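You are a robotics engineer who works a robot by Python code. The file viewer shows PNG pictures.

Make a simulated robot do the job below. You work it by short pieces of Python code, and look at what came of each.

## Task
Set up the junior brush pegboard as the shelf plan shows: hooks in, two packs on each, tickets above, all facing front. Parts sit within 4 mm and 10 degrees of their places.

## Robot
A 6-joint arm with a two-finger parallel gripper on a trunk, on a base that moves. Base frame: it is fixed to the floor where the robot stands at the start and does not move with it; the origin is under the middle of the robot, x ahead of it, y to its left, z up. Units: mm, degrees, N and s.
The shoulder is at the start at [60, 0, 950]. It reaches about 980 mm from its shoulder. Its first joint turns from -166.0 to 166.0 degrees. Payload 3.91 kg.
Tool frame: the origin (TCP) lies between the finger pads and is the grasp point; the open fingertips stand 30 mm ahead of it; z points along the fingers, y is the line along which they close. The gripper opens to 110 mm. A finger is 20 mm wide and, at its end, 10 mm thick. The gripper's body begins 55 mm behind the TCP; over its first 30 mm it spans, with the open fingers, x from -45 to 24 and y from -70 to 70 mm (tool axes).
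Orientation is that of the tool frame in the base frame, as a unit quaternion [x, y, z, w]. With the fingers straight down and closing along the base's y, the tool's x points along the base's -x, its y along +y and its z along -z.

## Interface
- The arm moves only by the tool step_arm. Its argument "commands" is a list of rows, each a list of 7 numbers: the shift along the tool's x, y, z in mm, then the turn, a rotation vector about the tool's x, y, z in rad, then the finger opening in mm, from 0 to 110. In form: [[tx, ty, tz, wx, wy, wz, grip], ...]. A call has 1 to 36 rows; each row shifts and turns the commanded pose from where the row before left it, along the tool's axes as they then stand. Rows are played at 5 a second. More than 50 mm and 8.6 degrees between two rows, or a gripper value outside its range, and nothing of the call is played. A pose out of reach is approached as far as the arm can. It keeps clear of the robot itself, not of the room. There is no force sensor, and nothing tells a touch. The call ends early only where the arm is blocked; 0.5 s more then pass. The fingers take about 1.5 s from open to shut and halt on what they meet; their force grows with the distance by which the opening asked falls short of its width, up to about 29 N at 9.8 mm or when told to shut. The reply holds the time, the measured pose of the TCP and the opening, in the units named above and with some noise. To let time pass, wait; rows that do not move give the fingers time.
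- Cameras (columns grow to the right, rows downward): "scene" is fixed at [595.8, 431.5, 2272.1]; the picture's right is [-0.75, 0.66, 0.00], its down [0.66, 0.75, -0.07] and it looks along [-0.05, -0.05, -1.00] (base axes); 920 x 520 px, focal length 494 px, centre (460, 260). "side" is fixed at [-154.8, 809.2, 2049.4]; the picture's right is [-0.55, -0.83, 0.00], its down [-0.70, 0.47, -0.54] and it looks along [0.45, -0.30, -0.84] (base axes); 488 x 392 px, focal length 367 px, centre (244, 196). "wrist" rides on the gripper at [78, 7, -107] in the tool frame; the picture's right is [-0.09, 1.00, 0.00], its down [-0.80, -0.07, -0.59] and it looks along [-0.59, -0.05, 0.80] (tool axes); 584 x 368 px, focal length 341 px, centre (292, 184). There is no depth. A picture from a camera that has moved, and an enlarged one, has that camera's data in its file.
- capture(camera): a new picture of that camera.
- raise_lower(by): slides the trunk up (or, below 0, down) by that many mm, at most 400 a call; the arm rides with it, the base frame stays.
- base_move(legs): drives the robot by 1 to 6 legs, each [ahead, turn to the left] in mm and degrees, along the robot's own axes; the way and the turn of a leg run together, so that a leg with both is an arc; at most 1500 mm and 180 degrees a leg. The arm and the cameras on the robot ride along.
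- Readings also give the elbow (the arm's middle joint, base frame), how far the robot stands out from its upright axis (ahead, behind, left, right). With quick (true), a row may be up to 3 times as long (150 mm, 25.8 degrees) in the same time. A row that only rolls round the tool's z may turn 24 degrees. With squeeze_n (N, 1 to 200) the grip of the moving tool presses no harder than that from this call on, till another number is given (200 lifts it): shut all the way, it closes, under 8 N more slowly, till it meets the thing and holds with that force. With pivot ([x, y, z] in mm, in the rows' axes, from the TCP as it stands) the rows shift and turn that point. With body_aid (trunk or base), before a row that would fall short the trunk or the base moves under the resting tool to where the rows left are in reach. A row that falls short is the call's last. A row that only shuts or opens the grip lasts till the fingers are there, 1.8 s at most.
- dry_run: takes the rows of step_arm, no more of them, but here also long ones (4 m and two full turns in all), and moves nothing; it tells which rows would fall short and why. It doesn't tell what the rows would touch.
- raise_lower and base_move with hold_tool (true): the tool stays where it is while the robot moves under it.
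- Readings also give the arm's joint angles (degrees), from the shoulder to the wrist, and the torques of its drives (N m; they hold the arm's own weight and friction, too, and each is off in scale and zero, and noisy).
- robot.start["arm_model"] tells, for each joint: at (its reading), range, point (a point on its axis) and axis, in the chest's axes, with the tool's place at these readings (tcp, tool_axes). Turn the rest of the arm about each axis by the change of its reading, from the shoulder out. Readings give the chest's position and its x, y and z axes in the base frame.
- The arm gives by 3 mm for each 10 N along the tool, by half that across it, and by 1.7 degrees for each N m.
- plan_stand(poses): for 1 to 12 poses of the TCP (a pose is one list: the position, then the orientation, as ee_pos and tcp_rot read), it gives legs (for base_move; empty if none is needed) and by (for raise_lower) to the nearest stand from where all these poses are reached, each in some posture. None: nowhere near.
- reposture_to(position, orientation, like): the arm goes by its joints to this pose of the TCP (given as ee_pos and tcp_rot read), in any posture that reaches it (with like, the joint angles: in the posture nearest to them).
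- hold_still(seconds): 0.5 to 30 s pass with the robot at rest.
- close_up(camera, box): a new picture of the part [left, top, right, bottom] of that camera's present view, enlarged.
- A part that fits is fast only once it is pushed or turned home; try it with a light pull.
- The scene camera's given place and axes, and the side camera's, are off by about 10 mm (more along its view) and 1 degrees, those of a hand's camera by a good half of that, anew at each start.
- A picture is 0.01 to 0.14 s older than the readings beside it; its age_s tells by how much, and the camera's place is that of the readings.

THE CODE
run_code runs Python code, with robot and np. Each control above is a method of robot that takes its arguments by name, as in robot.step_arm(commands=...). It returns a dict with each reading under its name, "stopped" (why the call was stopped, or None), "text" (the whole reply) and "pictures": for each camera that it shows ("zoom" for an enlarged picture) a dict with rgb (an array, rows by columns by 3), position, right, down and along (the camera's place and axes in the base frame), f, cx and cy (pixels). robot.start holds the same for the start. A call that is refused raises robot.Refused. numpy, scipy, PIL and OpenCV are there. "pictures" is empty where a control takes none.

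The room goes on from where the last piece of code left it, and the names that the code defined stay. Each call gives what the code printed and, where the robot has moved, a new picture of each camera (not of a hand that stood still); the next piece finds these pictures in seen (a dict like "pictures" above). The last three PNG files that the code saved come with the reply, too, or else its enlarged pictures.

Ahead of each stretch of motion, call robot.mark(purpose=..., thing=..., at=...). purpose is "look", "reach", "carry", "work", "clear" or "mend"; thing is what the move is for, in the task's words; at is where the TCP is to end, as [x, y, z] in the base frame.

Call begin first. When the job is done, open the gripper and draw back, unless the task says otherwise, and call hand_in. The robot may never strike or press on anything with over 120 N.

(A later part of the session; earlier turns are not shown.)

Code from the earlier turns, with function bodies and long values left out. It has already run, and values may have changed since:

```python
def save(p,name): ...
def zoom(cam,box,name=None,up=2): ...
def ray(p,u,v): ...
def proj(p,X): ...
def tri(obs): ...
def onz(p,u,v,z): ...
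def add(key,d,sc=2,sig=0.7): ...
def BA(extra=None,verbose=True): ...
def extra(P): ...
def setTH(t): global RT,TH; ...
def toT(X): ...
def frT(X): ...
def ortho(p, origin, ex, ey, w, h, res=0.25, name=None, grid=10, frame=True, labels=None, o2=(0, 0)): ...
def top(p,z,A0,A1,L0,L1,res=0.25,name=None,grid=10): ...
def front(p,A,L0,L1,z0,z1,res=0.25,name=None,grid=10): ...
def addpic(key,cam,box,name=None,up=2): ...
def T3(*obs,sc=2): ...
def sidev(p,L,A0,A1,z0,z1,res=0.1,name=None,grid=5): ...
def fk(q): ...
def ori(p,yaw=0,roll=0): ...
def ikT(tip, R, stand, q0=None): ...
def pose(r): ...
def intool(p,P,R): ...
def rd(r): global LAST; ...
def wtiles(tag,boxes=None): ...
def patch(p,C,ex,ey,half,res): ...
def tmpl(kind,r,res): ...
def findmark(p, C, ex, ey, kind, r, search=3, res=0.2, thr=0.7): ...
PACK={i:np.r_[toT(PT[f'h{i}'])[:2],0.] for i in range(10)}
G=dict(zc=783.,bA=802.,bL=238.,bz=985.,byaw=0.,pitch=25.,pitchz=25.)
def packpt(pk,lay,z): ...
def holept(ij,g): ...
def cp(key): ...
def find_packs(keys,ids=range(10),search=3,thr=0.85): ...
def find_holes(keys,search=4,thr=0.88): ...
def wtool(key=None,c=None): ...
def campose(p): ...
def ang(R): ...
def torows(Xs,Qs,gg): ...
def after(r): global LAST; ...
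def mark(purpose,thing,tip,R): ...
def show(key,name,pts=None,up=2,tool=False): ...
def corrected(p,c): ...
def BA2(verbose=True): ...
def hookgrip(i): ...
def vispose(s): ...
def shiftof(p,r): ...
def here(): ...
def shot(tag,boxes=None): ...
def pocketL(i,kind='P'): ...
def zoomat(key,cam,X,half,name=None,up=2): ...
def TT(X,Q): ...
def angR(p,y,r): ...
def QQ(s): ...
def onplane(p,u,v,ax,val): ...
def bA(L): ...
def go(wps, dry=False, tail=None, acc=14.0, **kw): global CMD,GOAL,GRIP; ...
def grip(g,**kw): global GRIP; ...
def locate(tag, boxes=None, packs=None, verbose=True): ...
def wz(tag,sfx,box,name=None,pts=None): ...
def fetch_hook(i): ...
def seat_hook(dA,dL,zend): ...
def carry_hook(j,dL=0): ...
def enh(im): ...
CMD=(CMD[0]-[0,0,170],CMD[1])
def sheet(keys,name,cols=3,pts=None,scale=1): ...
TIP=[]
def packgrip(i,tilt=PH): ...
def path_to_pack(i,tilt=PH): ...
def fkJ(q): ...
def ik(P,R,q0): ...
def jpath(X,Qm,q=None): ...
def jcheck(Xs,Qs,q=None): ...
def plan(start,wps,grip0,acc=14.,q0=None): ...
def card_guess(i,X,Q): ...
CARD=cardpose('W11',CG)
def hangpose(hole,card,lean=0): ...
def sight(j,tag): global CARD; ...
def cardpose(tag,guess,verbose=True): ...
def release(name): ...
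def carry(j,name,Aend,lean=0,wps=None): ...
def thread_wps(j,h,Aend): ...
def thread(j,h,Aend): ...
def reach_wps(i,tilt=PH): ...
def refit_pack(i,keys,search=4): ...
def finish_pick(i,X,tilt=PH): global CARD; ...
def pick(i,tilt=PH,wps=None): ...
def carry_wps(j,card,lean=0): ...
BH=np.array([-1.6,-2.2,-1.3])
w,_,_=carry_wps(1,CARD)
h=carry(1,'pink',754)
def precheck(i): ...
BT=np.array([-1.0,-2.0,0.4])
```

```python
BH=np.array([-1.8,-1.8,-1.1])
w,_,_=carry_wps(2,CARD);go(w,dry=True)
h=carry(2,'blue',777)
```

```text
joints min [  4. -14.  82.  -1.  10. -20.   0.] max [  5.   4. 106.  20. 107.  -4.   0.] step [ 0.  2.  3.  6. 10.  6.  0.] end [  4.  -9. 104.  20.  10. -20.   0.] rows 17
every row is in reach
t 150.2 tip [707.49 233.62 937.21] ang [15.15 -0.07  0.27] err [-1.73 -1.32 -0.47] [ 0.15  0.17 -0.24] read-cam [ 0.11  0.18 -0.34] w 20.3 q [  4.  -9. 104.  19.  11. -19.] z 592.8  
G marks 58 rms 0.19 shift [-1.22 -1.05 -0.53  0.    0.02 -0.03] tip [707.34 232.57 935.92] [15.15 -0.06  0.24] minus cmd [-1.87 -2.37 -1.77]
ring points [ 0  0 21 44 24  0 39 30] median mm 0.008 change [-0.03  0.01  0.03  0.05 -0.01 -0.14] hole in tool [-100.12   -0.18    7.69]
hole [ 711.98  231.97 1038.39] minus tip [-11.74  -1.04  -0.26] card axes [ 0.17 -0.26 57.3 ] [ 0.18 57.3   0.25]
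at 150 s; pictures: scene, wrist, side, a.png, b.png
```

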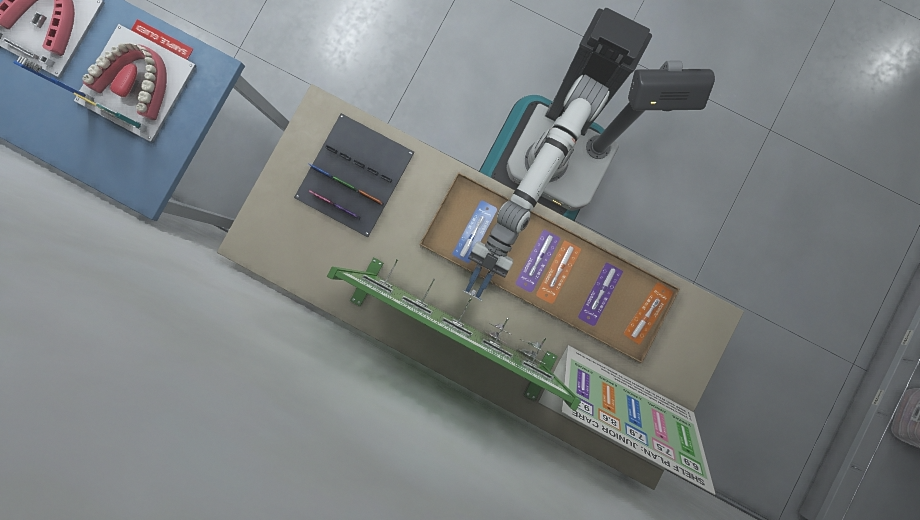

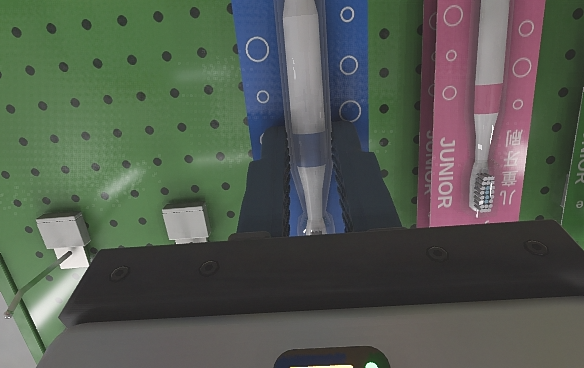

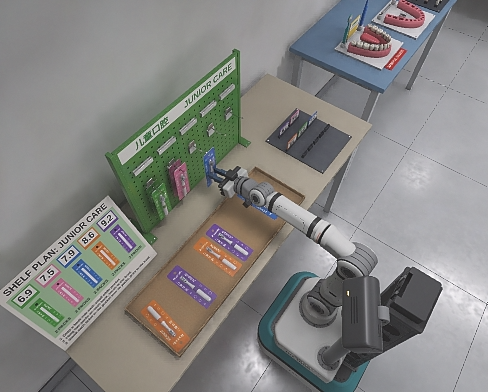

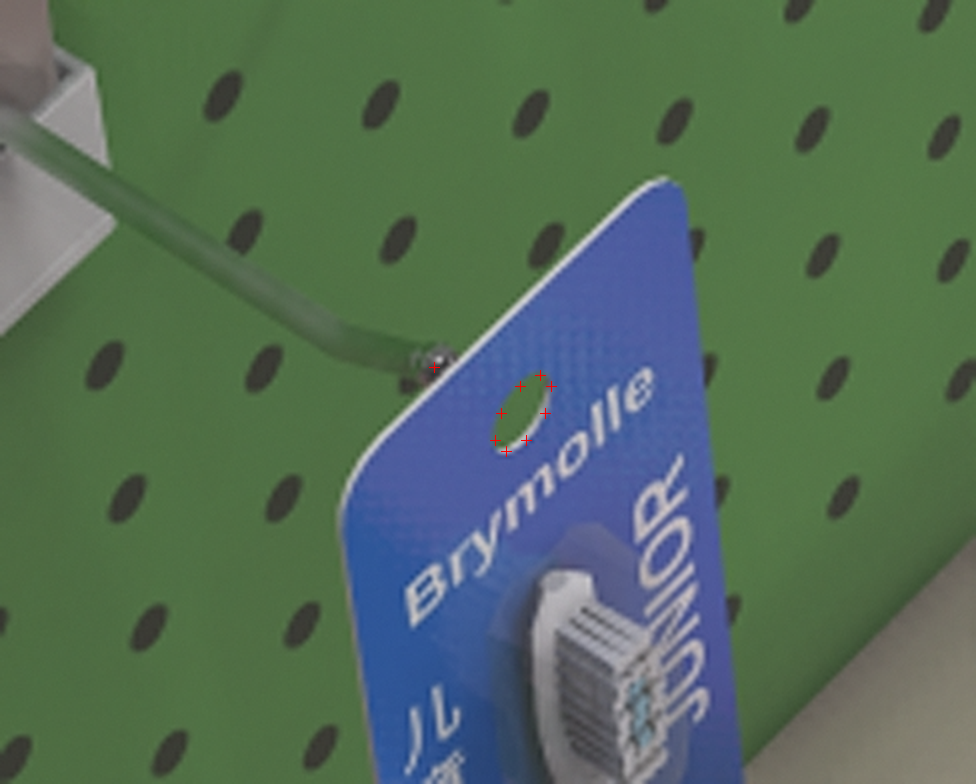

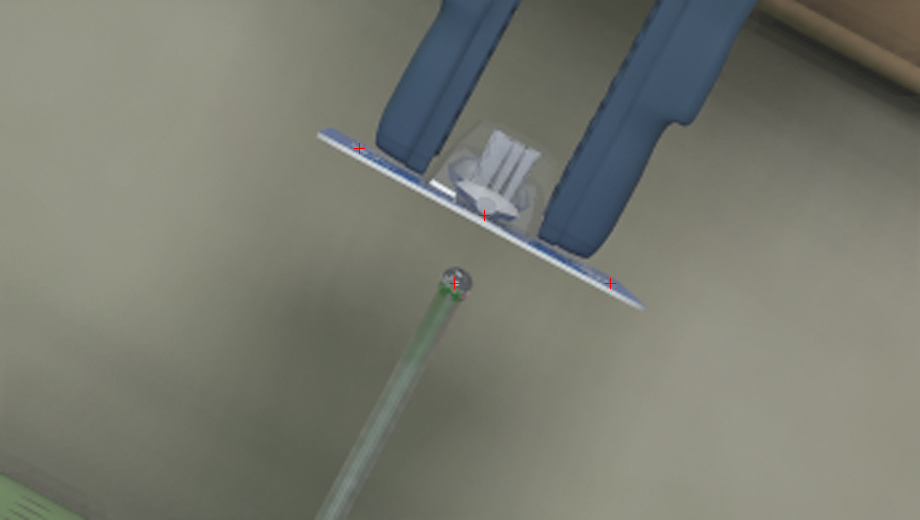

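```python
h2=thread(2,h,778)
```

```text
t 152.6 tip [772.22 234.57 931.45] ang [15.22  0.02  0.27] err [-1.52 -1.52  0.24] [ 0.16  0.24 -0.15] read-cam [0.14 0.45 0.02] w 20.3 q [  3.   0.  95.  17.  10. -17.] z 592.7  
G marks 21 rms 0.3 shift [-0.86 -0.22 -0.63  0.01  0.01 -0.05] tip [771.69 233.78 930.91] [15.23  0.01  0.23] minus cmd [-2.04 -2.31 -0.3 ]
ring points [ 0  0 22 44 24  0 39 30] median mm 0.008 change [-0.01  0.    0.02 -0.03  0.02 -0.01] hole in tool [-100.14   -0.19    7.75]
hole [ 776.53  233.18 1033.37] minus tip [52.81  0.18 -5.28] card axes [ 0.27 -0.25 57.3 ] [ 0.14 57.3   0.25]
at 153 s; pictures: scene, wrist, side, a.png, b.png
```

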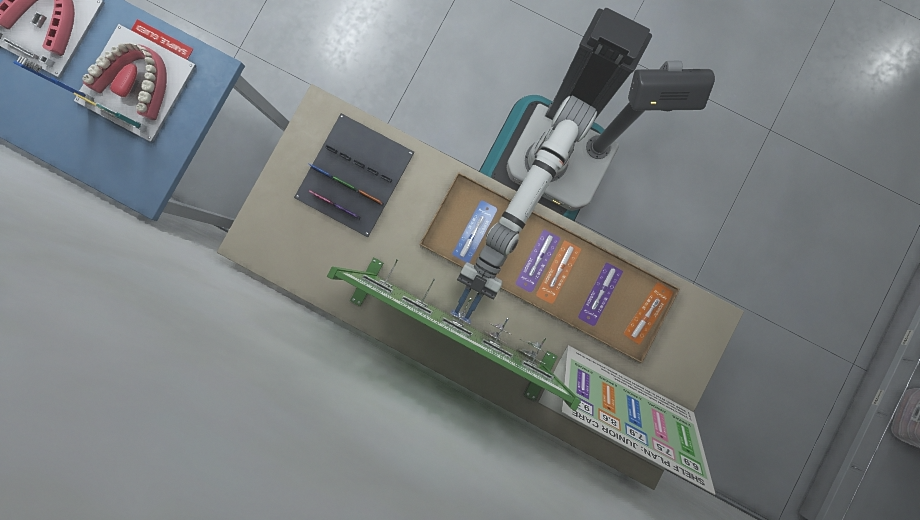

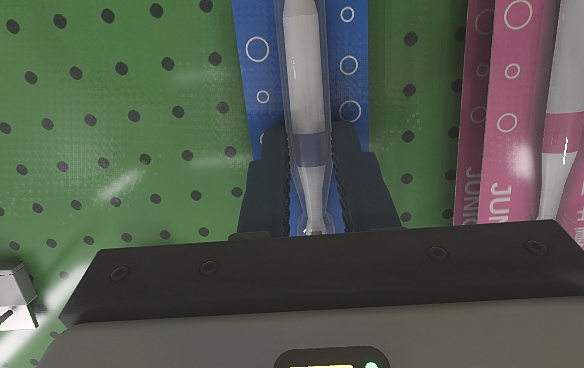

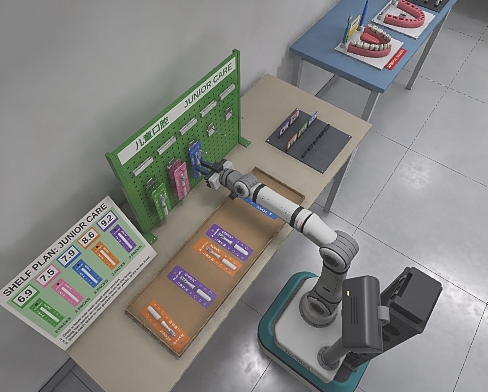

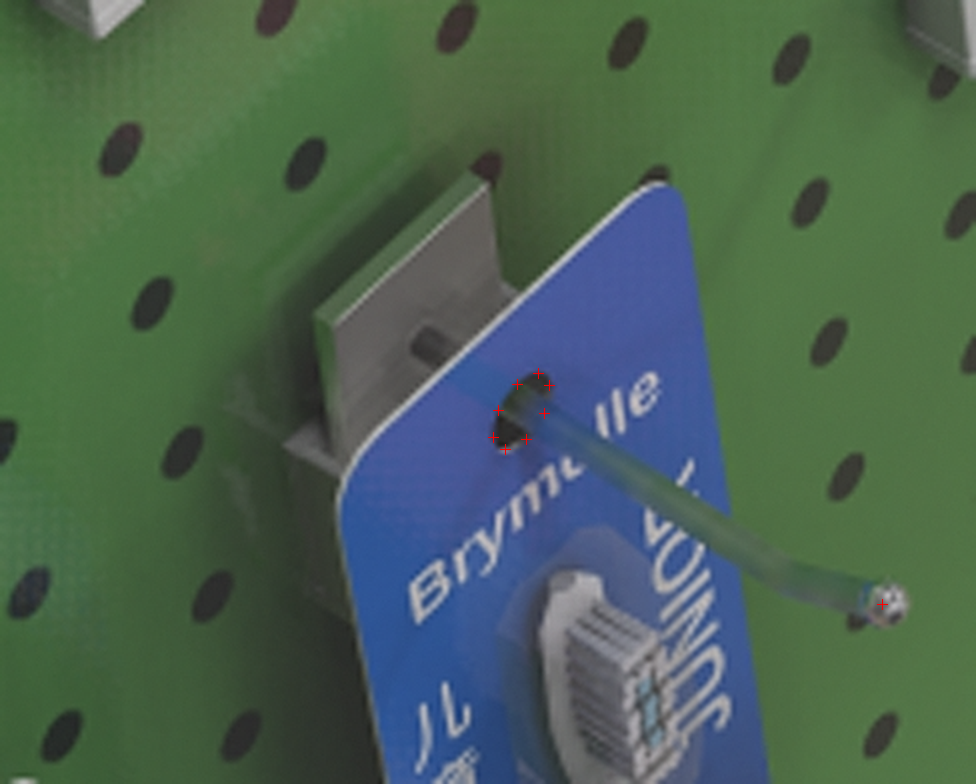

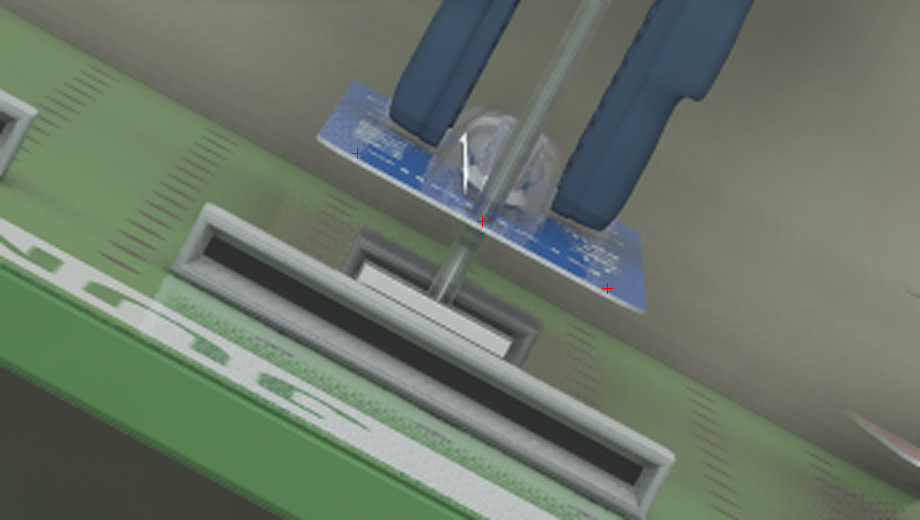

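```python
HULL=np.array([[x,y,z] for x in(-24,24) for y in(-70,70) for z in(-55,-110)]+[[-45,y,z] for y in(-22,22) for z in(-55,-95)]+[[x,y,z] for x in(62,112) for y in(-25,25) for z in(-95,-145)]+[[x,y,30] for x in(-10,10) for y in(-27,27)],float)
CARDC=np.array([[u,v,n] for u in(16,-174) for v in(-29,29) for n in(-1,)]+[[-30,0,16],[-165,0,14]],float)
def clear(Xs,Qs,card=None):
    for nm,pts in [('hand',HULL)]+([('pack',card[0]+CARDC@card[1].T)] if card is not None else []):
        W=np.array([X-30*Q[:,2]+pts@Q.T for X,Q in zip(Xs,Qs)])
        print(nm,'min z',W[...,2].min(1).round(0).astype(int).tolist(),'\n   max A',W[...,0].max(1).round(0).astype(int).tolist())
assert precheck(1)
g,R=packgrip(1,15);C=CMD[0].copy();gb=g-BT
W1=[dict(p=[690,C[1],C[2]+2],R=ori(20),g=33,v=26,b=25),dict(p=[615,205,905],R=ori(48,0,35),b=60),dict(p=[575,170,870],R=ori(66,0,115),b=60),dict(p=gb+[-6,0,40],R=R,b=15),dict(p=gb+[0,0,14],R=R,v=20)]
Xs,Qs,o=go(W1,dry=True);clear(Xs,Qs)
```

```text
pack 1 [459.78 153.61 179.91] marks 10 max res 0.1
joints min [  3. -12.  89.   2.   9. -18.   0.] max [ 16.   0. 102.  17.  79. 164.   0.] step [1. 3. 2. 5. 7. 8. 0.] end [ 16.  -4.  95.   4.  75. 164.   0.] rows 31
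every row is in reach
hand min z [855, 857, 862, 866, 873, 880, 889, 898, 897, 892, 887, 883, 880, 877, 874, 872, 869, 867, 865, 862, 858, 855, 851, 848, 844, 840, 836, 833, 829, 825, 808, 799] 
   max A [776, 766, 742, 717, 691, 679, 669, 659, 650, 642, 636, 631, 628, 625, 622, 619, 615, 611, 609, 609, 609, 607, 605, 614, 622, 628, 632, 635, 635, 635, 638, 640]
at 153 s; pictures: scene, wrist, side, 661_zoom.png, 662_zoom.png
```

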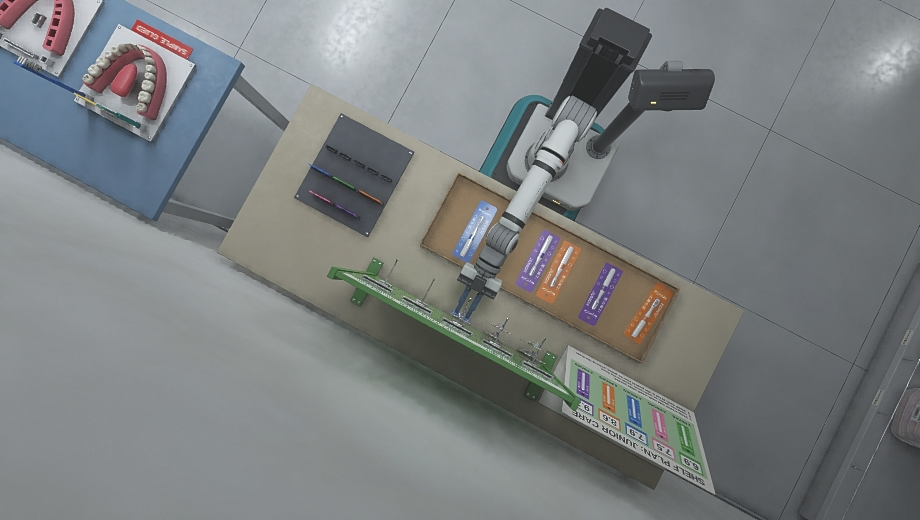

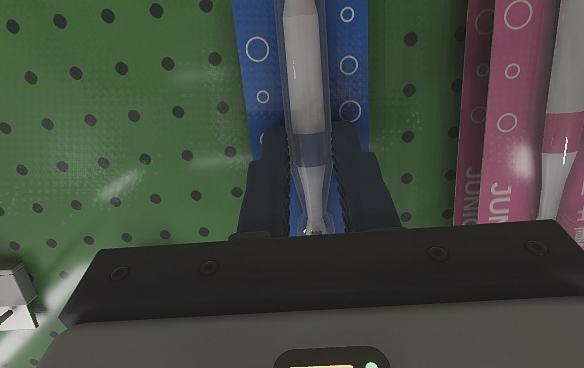

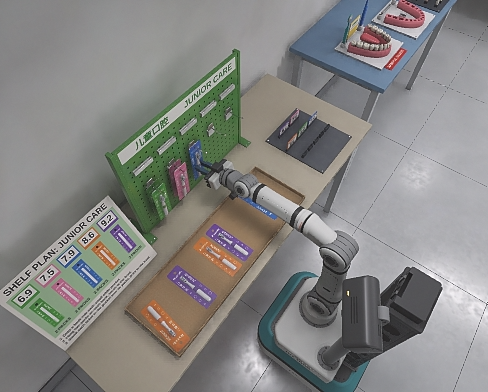

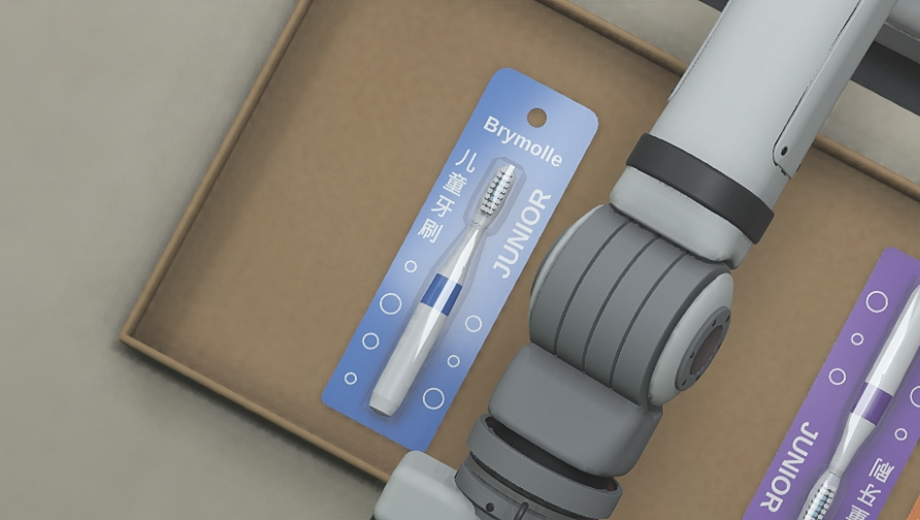

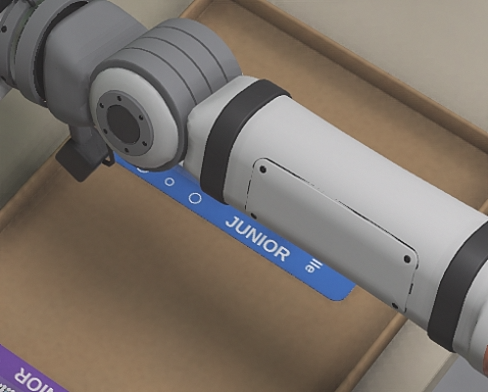

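```python
release('blue');pick(1,15,W1)
g,R=CMD;pre,RH=hangpose(TIP[2]+[-12,0,0.4],CARD);pre=pre-BH
WC=[dict(p=g+[-3,0,38],R=R,g=0,v=18,b=15),dict(p=[570,172,878],R=ori(66,0,115),b=60),dict(p=[605,205,908],R=ori(48,0,35),b=60),dict(p=pre+[-28,0,0],R=RH,b=22),dict(p=pre,R=RH,v=14)]
Xs,Qs,o=go(WC,dry=True);clear(Xs,Qs,CARD)
```

```text
t 153.2 tip [771.96 234.66 931.51] ang [15.19  0.02  0.27] err [-1.77 -1.43  0.3 ] [ 0.16  0.21 -0.15] read-cam [0.11 0.46 0.06] w 31.3 q [  3.   0.  96.  17.  10. -17.] z 592.8  
t 159.8 tip [561.87 153.11 800.85] ang [105.04 179.95   0.08] err [-1.91 -2.34 -0.79] [-0.08 -0.04  0.04] read-cam [-0.06  0.74 -0.43] w 32.9 q [ 16.  -4.  95.   4.  75. 164.] z 592.8  
A1 marks 4 rms 0.1 shift [-0.57 -0.2  -0.98  0.   -0.   -0.  ] tip [562.46 153.61 801.7 ] [105.04 179.95   0.08] minus cmd [-1.32 -1.84  0.07]
pack 1 [459.78 153.72 179.86] marks 10 max res 0.02
t 160.8 tip [562.41 154.34 788.07] ang [ 105.13 -179.93   -0.06] err [-1.69 -0.97  0.1 ] [ 0.06 -0.13  0.21] read-cam [ 0.73  0.64 -0.34] w 28.9 q [ 16.  -4.  97.   4.  73. 164.] z 592.8  
t 162.2 tip [562.99 154.98 787.75] ang [ 105.11 -179.99    0.14] err [-1.11 -0.33 -0.22] [-0.14 -0.11  0.15] read-cam [ 0.43  0.15 -0.02] w 20.4 q [ 16.  -4.  97.   4.  73. 164.] z 592.7  
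ring points [ 0  0 20 48 24  0 38 32] median mm 0.008 change [-0.34 -0.15  0.14 -0.12 -0.17 -0.17] hole in tool [-100.81   -0.45    7.15]
joints min [  4. -14.  88.   2.  11. -19.   0.] max [ 16.  -4. 107.  18.  79. 164.   0.] step [ 1.  2.  3.  7.  7. 11.  0.] end [  4.  -9. 104.  18.  11. -19.   0.] rows 31
every row is in reach
hand min z [785, 796, 814, 826, 831, 835, 840, 844, 849, 854, 858, 863, 866, 869, 872, 874, 875, 877, 879, 882, 884, 887, 891, 895, 899, 898, 887, 877, 869, 863, 861, 861] 
   max A [640, 639, 638, 638, 637, 635, 631, 625, 618, 609, 601, 603, 604, 604, 603, 605, 608, 611, 614, 617, 619, 622, 626, 631, 638, 647, 656, 665, 674, 686, 703, 712]
pack min z [782, 793, 811, 823, 826, 830, 835, 840, 846, 850, 852, 854, 854, 853, 852, 850, 848, 846, 844, 843, 842, 842, 842, 843, 844, 846, 849, 854, 859, 864, 866, 866] 
   max A [635, 634, 633, 634, 638, 640, 641, 641, 640, 638, 636, 633, 629, 626, 623, 619, 616, 618, 630, 641, 651, 660, 667, 674, 678, 682, 684, 685, 686, 692, 706, 715]
at 162 s; pictures: scene, wrist, side, c.png
```

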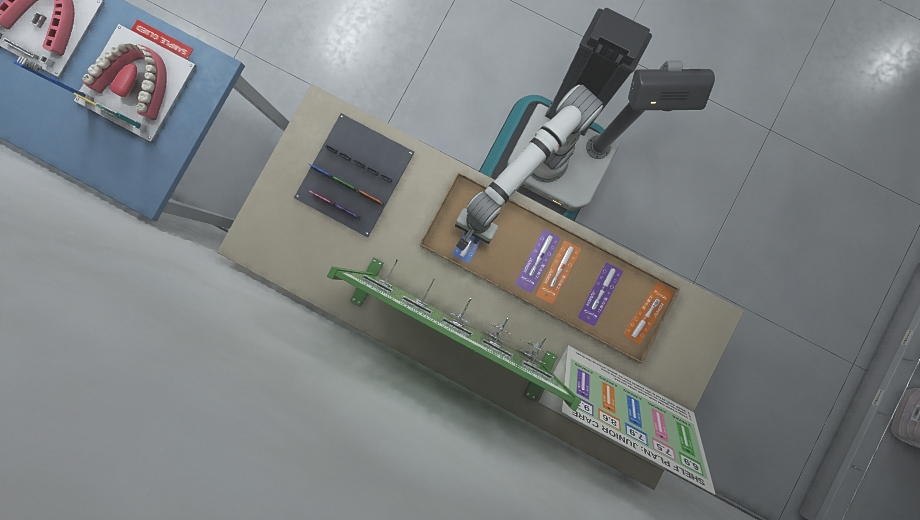

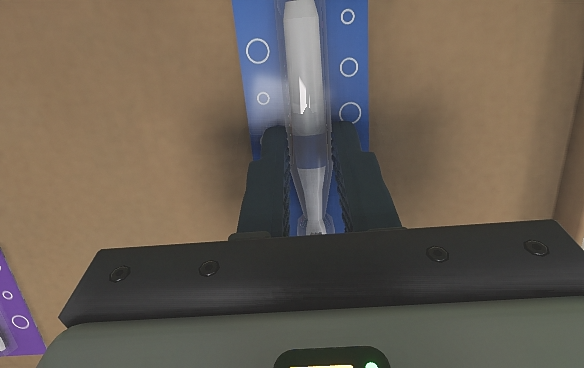

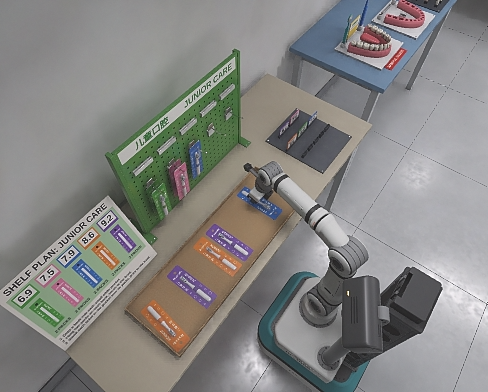

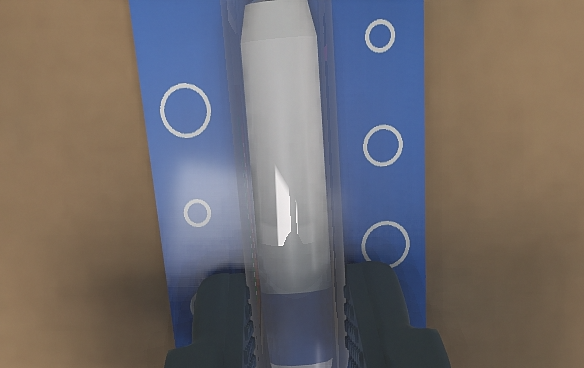

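```python
h=carry(2,'blue',754,wps=WC)
```

```text
t 168.9 tip [708.36 233.03 937.55] ang [14.94  0.08 -0.39] err [-0.85 -1.92  0.67] [-0.22 -0.23 -0.04] read-cam [ 0.42 -0.54 -0.01] w 20.4 q [  4.  -9. 104.  18.  10. -19.] z 592.7  
G marks 57 rms 0.21 shift [ 0.24 -0.21 -0.92  0.12 -0.19  0.17] tip [707.67 232.87 936.71] [15.06 -0.02 -0.16] minus cmd [-1.53 -2.08 -0.16]
ring points [ 0  0 19 48 24  0 38 32] median mm 0.009 change [ 0.06  0.   -0.03 -0.11 -0.03 -0.  ] hole in tool [-100.74   -0.45    7.07]
hole [ 711.69  232.71 1039.95] minus tip [-12.03  -0.29   1.3 ] card axes [-0.14 -0.   57.3 ] [ 0.25 57.3   0.01]
at 169 s; pictures: scene, wrist, side, a.png, b.png
```

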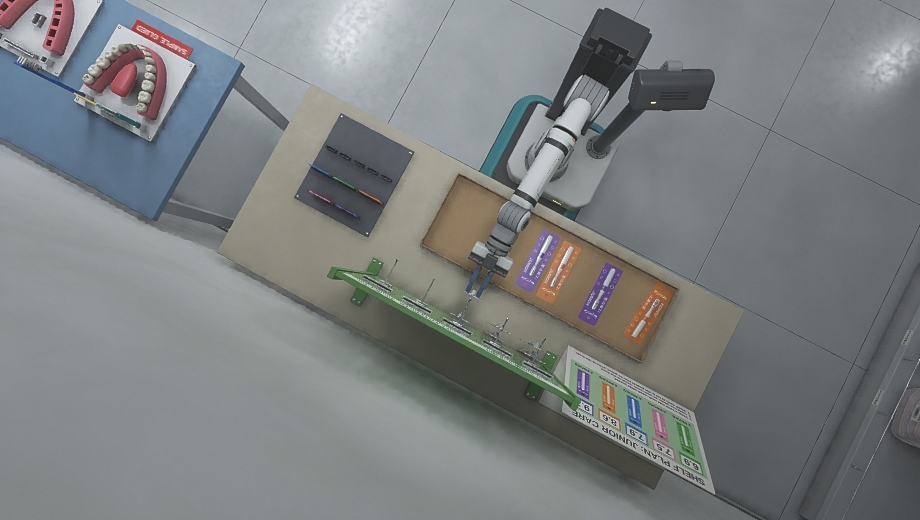

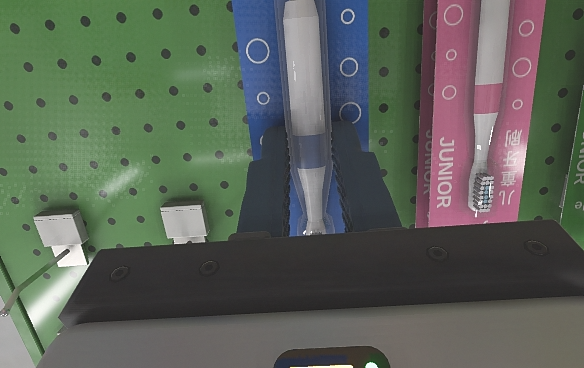

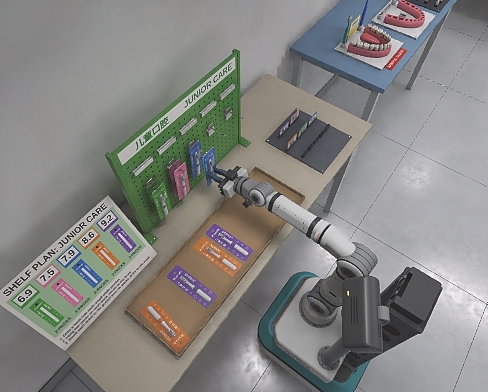

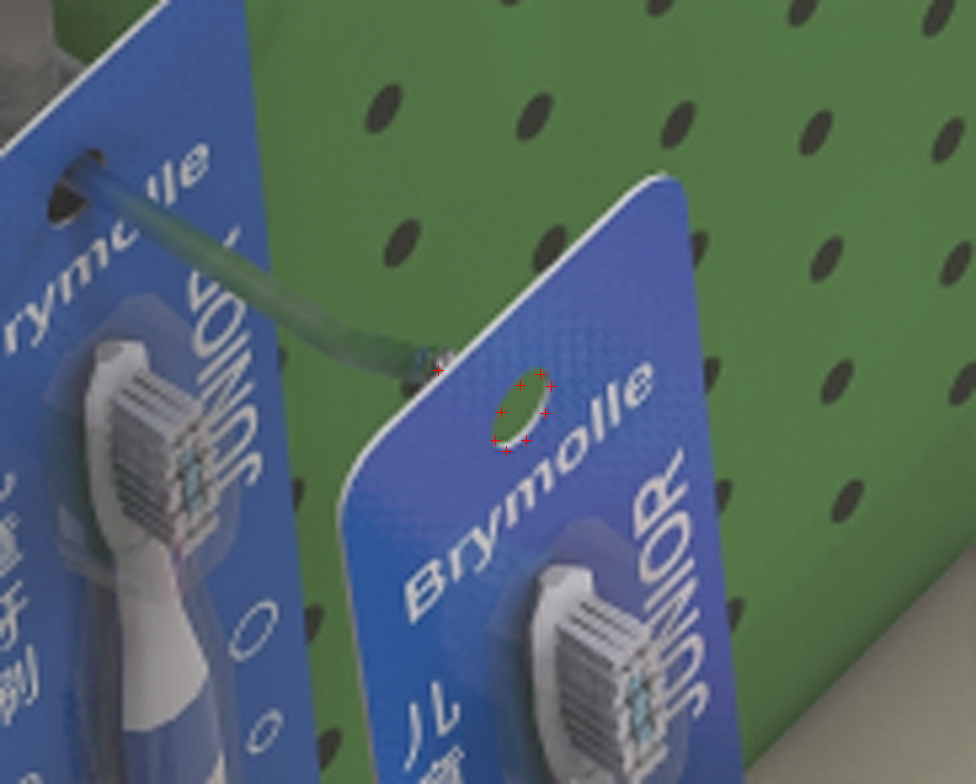

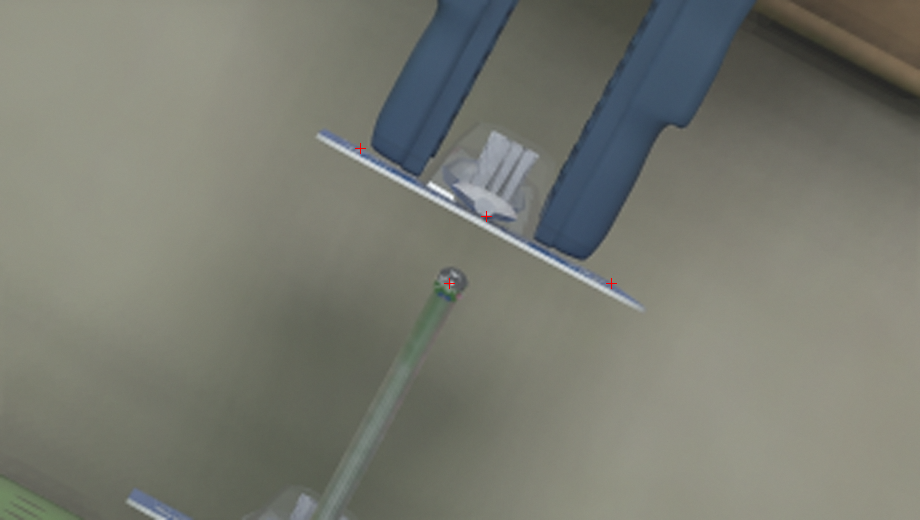

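```python
h2=thread(2,h,754)
```

```text
t 170.8 tip [748.95 233.33 927.86] ang [14.98  0.03 -0.47] err [-1.06 -1.97  0.15] [-0.3  -0.19 -0.09] read-cam [ 0.43 -0.22  0.36] w 20.4 q [  3.  -3. 100.  19.   8. -20.] z 592.8  
G marks 31 rms 0.37 shift [ 0.26 -0.72 -1.34 -0.05 -0.05  0.09] tip [747.95 233.59 926.86] [14.93  0.01 -0.37] minus cmd [-2.07 -1.71 -0.85]
ring points [ 0  0 19 48 24  0 38 32] median mm 0.008 change [ 0.   -0.    0.    0.01  0.01 -0.  ] hole in tool [-100.74   -0.45    7.08]
hole [ 751.75  233.79 1030.1 ] minus tip [28.03  0.79 -8.55] card axes [-0.26  0.2  57.3 ] [ 0.2  57.3  -0.19]
at 171 s; pictures: scene, wrist, side, a.png, b.png
```

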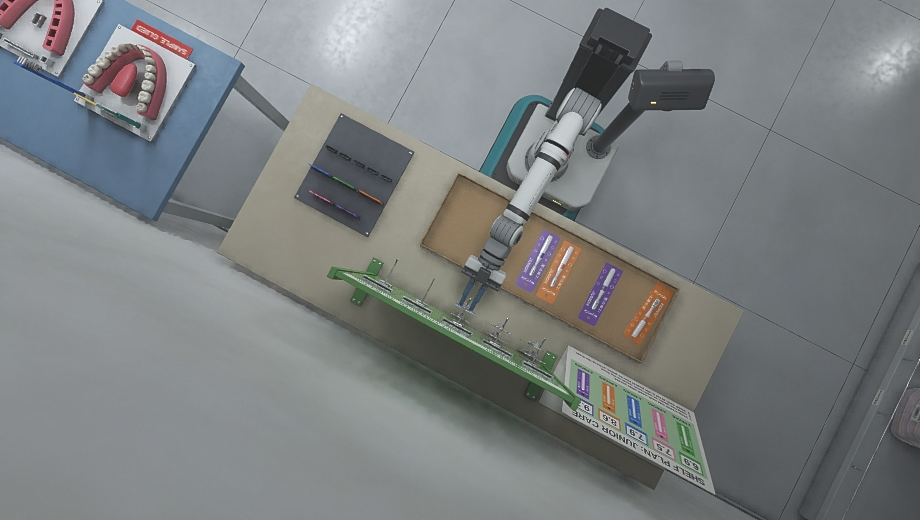

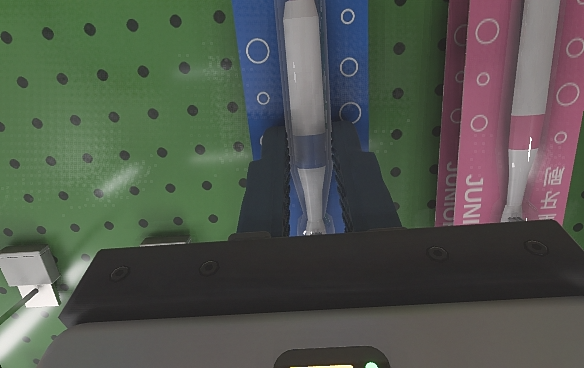

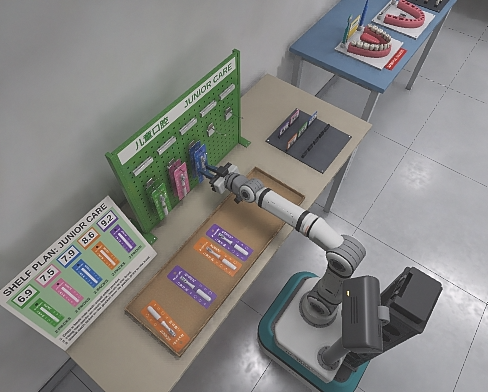

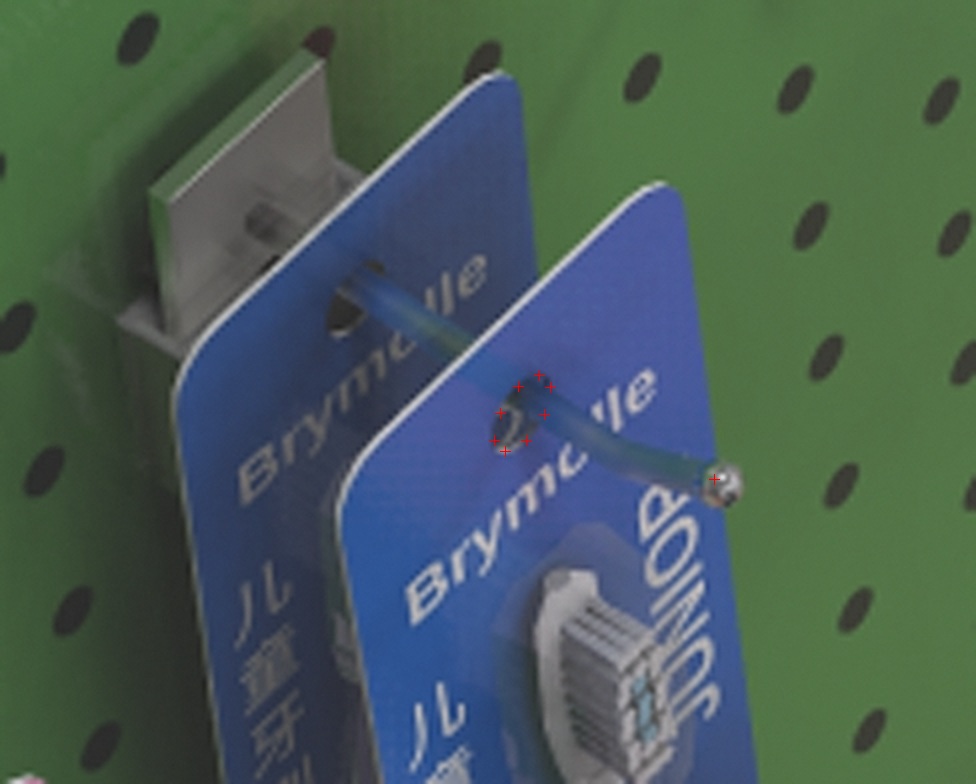

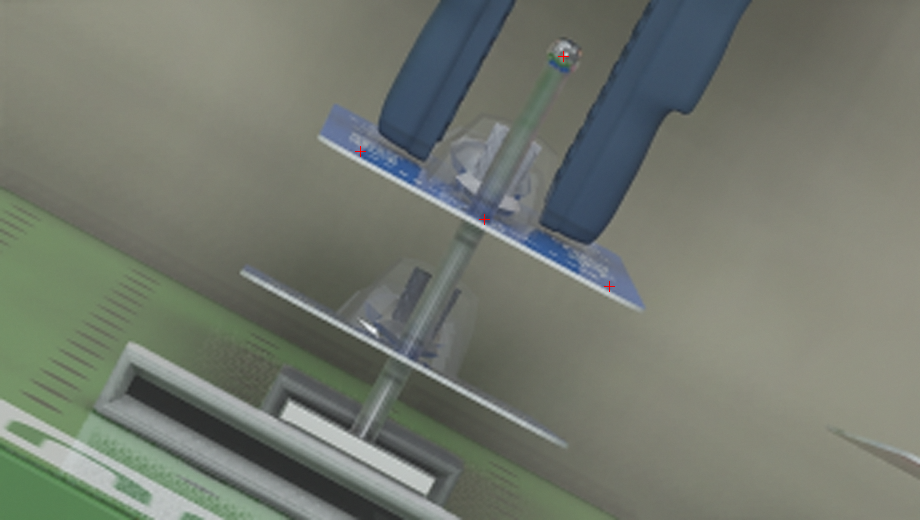

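```python
def thread_wps(j,h,Aend):
    off=CMD[0]-h;t=TIP[j];Lr=lambda A:t[1]+(A-t[0])*0.002;zr=lambda A:t[2]-5.8+(A-t[0]-14.8)*0.047
    P=lambda A,z:np.array([A-1.0,Lr(A),z])+off
    return [dict(p=P(t[0]-5.5,t[2]+.4),v=4,b=1),dict(p=P(t[0]+0.3,t[2]+.4),v=4,b=1),dict(p=P(t[0]+14.5,t[2]-5.5),v=5,b=2),dict(p=P(Aend-2,zr(Aend)-.3),v=10,b=2),dict(p=P(Aend,zr(Aend)-2.1),v=4)]
assert precheck(5)
go(reach_wps(5),dry=True)
release('blue');pick(5)
w,_,_=carry_wps(3,CARD);Xs,Qs,o=go(w,dry=True);clear(Xs,Qs,CARD)
```

```text
pack 5 [608.62 434.5   -0.14] marks 16 max res 0.18
joints min [-24. -12.  78.  -8.   9. -19.   0.] max [  4.   6. 103.  19. 102.  25.   0.] step [ 3.  3.  3.  8. 10.  8.  0.] end [-24.   5.  84.   3.  98.  25.   0.] rows 16
every row is in reach
t 171.7 tip [748.42 233.83 927.43] ang [15.14  0.05  0.04] err [-1.59 -1.47 -0.28] [ 0.21 -0.02 -0.07] read-cam [ 0.03  0.02 -0.23] w 30.9 q [  4.  -3. 100.  20.   9. -20.] z 592.7  
t 175.3 tip [505.79 434.29 799.76] ang [97.79 -0.06  0.12] err [-0.83 -2.45 -0.68] [ 0.12 -0.21  0.07] read-cam [ 0.23  0.26 -0.68] w 33.3 q [-24.   5.  84.   3.  98.  24.] z 592.8  
A5 marks 9 rms 0.38 shift [ 0.51  1.17  0.01  0.   -0.12  0.04] tip [506.85 434.39 800.3 ] [97.8  -0.15  0.03] minus cmd [ 0.23 -2.36 -0.14]
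pack 5 [608.58 434.43  -0.13] marks 8 max res 0.02
t 176.3 tip [504.12 435.84 786.44] ang [97.79 -0.15  0.28] err [-1.23 -1.18 -0.55] [ 0.28 -0.21 -0.03] read-cam [ 0.26 -0.26 -0.36] w 29.2 q [-24.   5.  86.   3.  96.  24.] z 592.8  
t 177.6 tip [504.22 435.8  786.44] ang [97.79 -0.15  0.34] err [-1.13 -1.22 -0.55] [ 0.34 -0.21 -0.03] read-cam [ 0.25 -0.25 -0.36] w 20.1 q [-24.   5.  86.   3.  96.  24.] z 592.7  
ring points [ 0  0 20 46 24  0 38 32] median mm 0.008 change [-0.14 -0.19  0.2  -0.41  0.15 -0.02] hole in tool [-102.58   -0.22   19.  ]
joints min [-24. -14.  80.  -4.  21. -97.   0.] max [ 21.   5. 109.  94. 101.  25.   0.] step [ 4.  3.  3. 14.  9. 14.  0.] end [ 21.  -6. 106.  94.  21. -97.   0.] rows 19
every row is in reach
hand min z [786, 796, 814, 831, 841, 850, 860, 869, 878, 886, 894, 890, 876, 866, 859, 854, 849, 845, 843, 843] 
   max A [567, 567, 567, 567, 567, 570, 573, 579, 593, 607, 620, 634, 647, 657, 665, 671, 677, 687, 703, 712]
pack min z [782, 793, 811, 822, 824, 826, 828, 831, 834, 837, 840, 844, 848, 852, 856, 859, 862, 864, 866, 866] 
   max A [625, 625, 625, 633, 645, 656, 665, 672, 678, 682, 685, 687, 687, 687, 687, 687, 688, 692, 706, 714]
at 178 s; pictures: scene, wrist, side, c.png
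```

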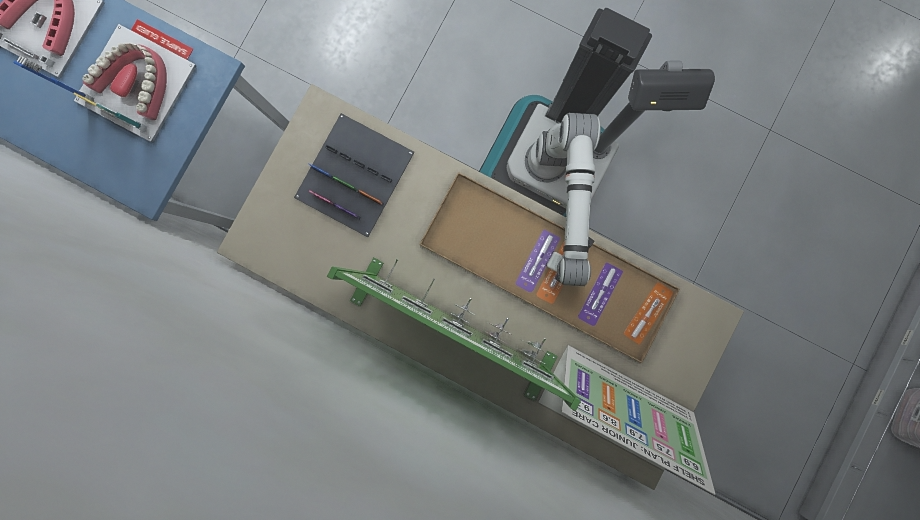

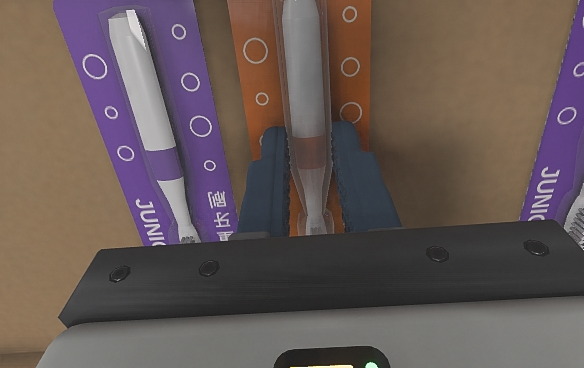

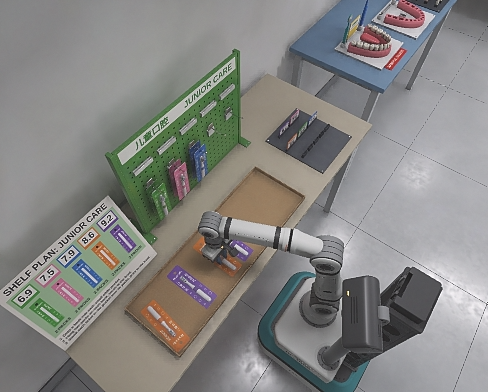

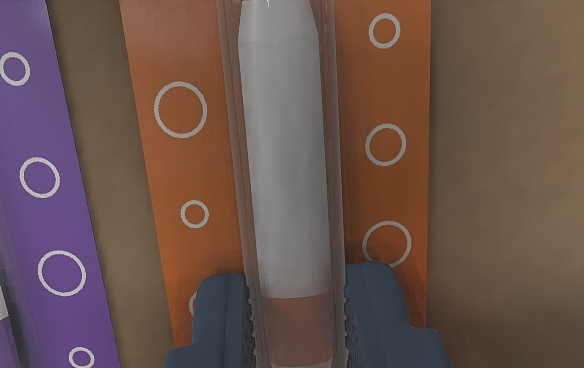

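```python
h=carry(3,'orange',777)
```

```text
t 181.8 tip [709.33 128.89 935.84] ang [ 7.91  0.47 -0.03] err [-0.75 -1.31 -1.  ] [-0.02  0.06  0.06] read-cam [ 0.22  0.2  -0.06] w 20.1 q [ 21.  -6. 106.  94.  21. -97.] z 592.7  
G marks 33 rms 0.25 shift [-1.07  0.61 -1.22 -0.05 -0.02  0.01] tip [707.91 127.77 935.84] [ 7.86  0.45 -0.02] minus cmd [-2.18 -2.43 -1.01]
ring points [ 0  0 19 46 24  0 38 32] median mm 0.007 change [-0.04  0.03  0.04  0.15 -0.01 -0.05] hole in tool [-102.61   -0.29   19.02]
hole [ 711.05  127.53 1038.98] minus tip [-12.34  -0.7    0.52] card axes [-0.   -0.05 57.3 ] [-0.19 57.3   0.05]
at 182 s; pictures: scene, wrist, side, a.png, b.png
```

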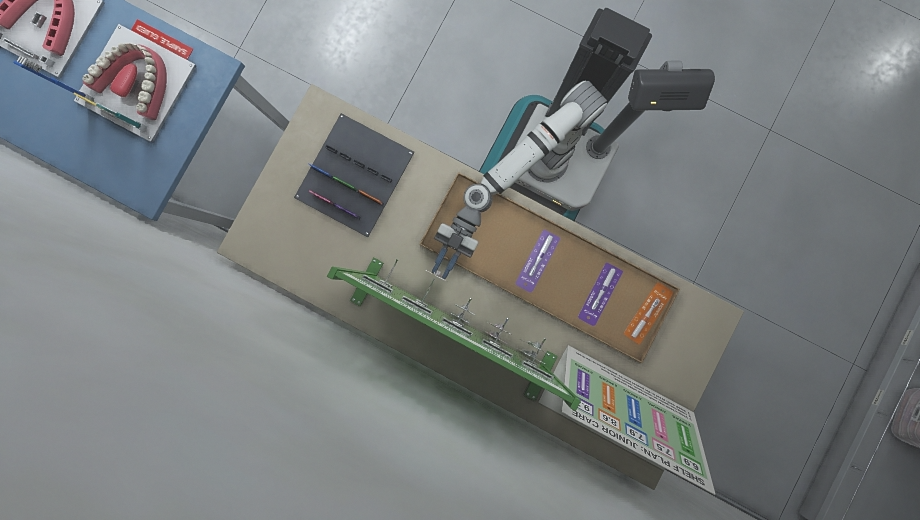

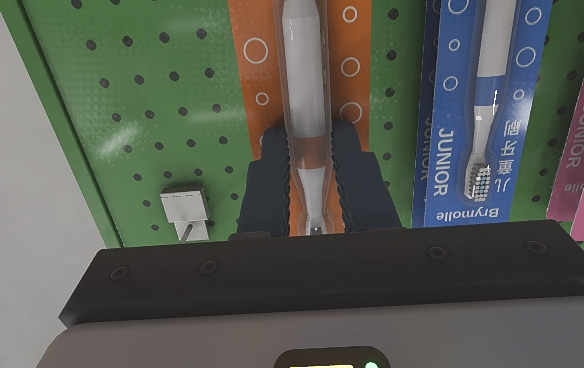

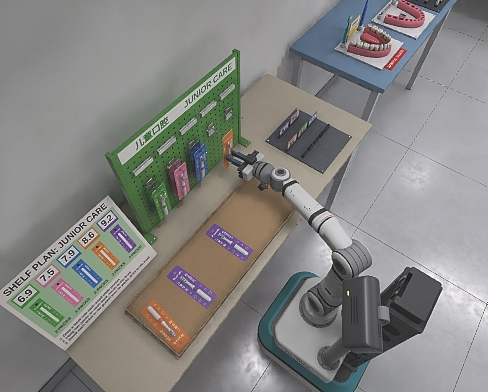

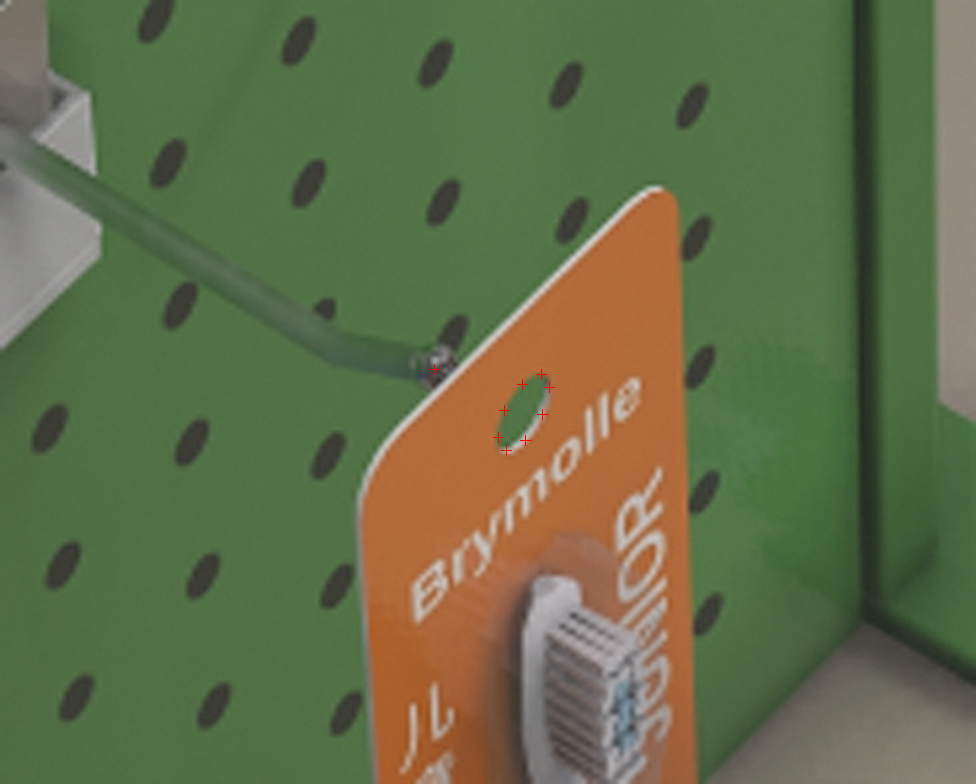

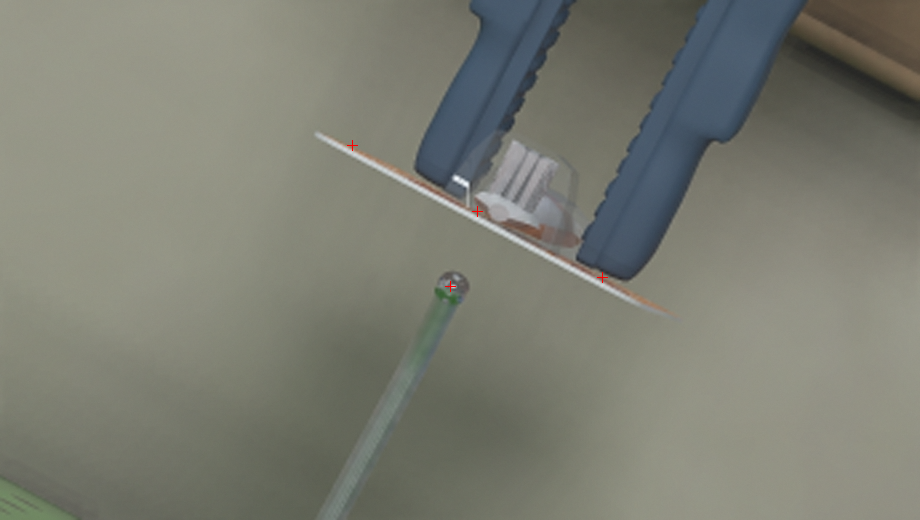

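```python
h2=thread(3,h,778)
assert precheck(9)
g,R=packgrip(9);C=CMD[0].copy();BT=np.array([0.2,-1.8,-0.4]);gb=g-BT;print(g)
W9=[dict(p=[690,C[1],C[2]+2],R=ori(14),g=33,v=26,b=25),dict(p=[625,290,915],R=ori(48,10,-10),b=70),dict(p=[570,560,885],R=ori(70,25,-75),b=90),dict(p=gb+[-3,-5,45],R=R,b=18),dict(p=gb+[0,0,14],R=R,v=20)]
Xs,Qs,o=go(W9,dry=True);clear(Xs,Qs)
```

```text
t 184.3 tip [775.23 130.82 930.31] ang [ 7.85  0.47 -0.04] err [-0.8  -0.19  0.02] [-0.03  0.    0.06] read-cam [ 0.57  0.29 -0.09] w 20.1 q [ 18.   3.  98.  97.  18. -99.] z 592.7  
G marks 25 rms 0.26 shift [-1.13 -0.12 -1.52 -0.02 -0.03 -0.  ] tip [773.93 129.68 929.42] [ 7.84  0.44 -0.03] minus cmd [-2.1  -1.33 -0.87]
ring points [ 0  0 19 46 24  0 38 32] median mm 0.008 change [-0.    0.    0.    0.01  0.   -0.  ] hole in tool [-102.61   -0.29   19.02]
hole [ 777.04  129.47 1032.57] minus tip [53.65  1.24 -5.89] card axes [-0.02 -0.04 57.3 ] [-0.19 57.3   0.04]
pack 9 [433.28 738.62 173.71] marks 16 max res 0.18
[535.66 727.34 786.84]
joints min [ -52.  -11.   35.   -7.   17. -123.    0.] max [ 20.  35. 104.  96. 106. -25.   0.] step [ 5.  3.  5. 13.  8. 12.  0.] end [ -52.   34.   41.   -7.  100. -123.    0.] rows 33
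every row is in reach
hand min z [836, 838, 843, 848, 854, 861, 870, 883, 899, 908, 904, 900, 897, 893, 890, 887, 885, 882, 880, 877, 875, 872, 869, 865, 861, 856, 852, 848, 843, 839, 835, 828, 808, 800] 
   max A [778, 767, 746, 721, 700, 688, 680, 671, 661, 651, 644, 638, 634, 631, 627, 623, 619, 618, 616, 613, 614, 614, 613, 611, 610, 618, 624, 629, 632, 633, 632, 630, 630, 631]
at 184 s; pictures: scene, wrist, side, a.png, b.png
```

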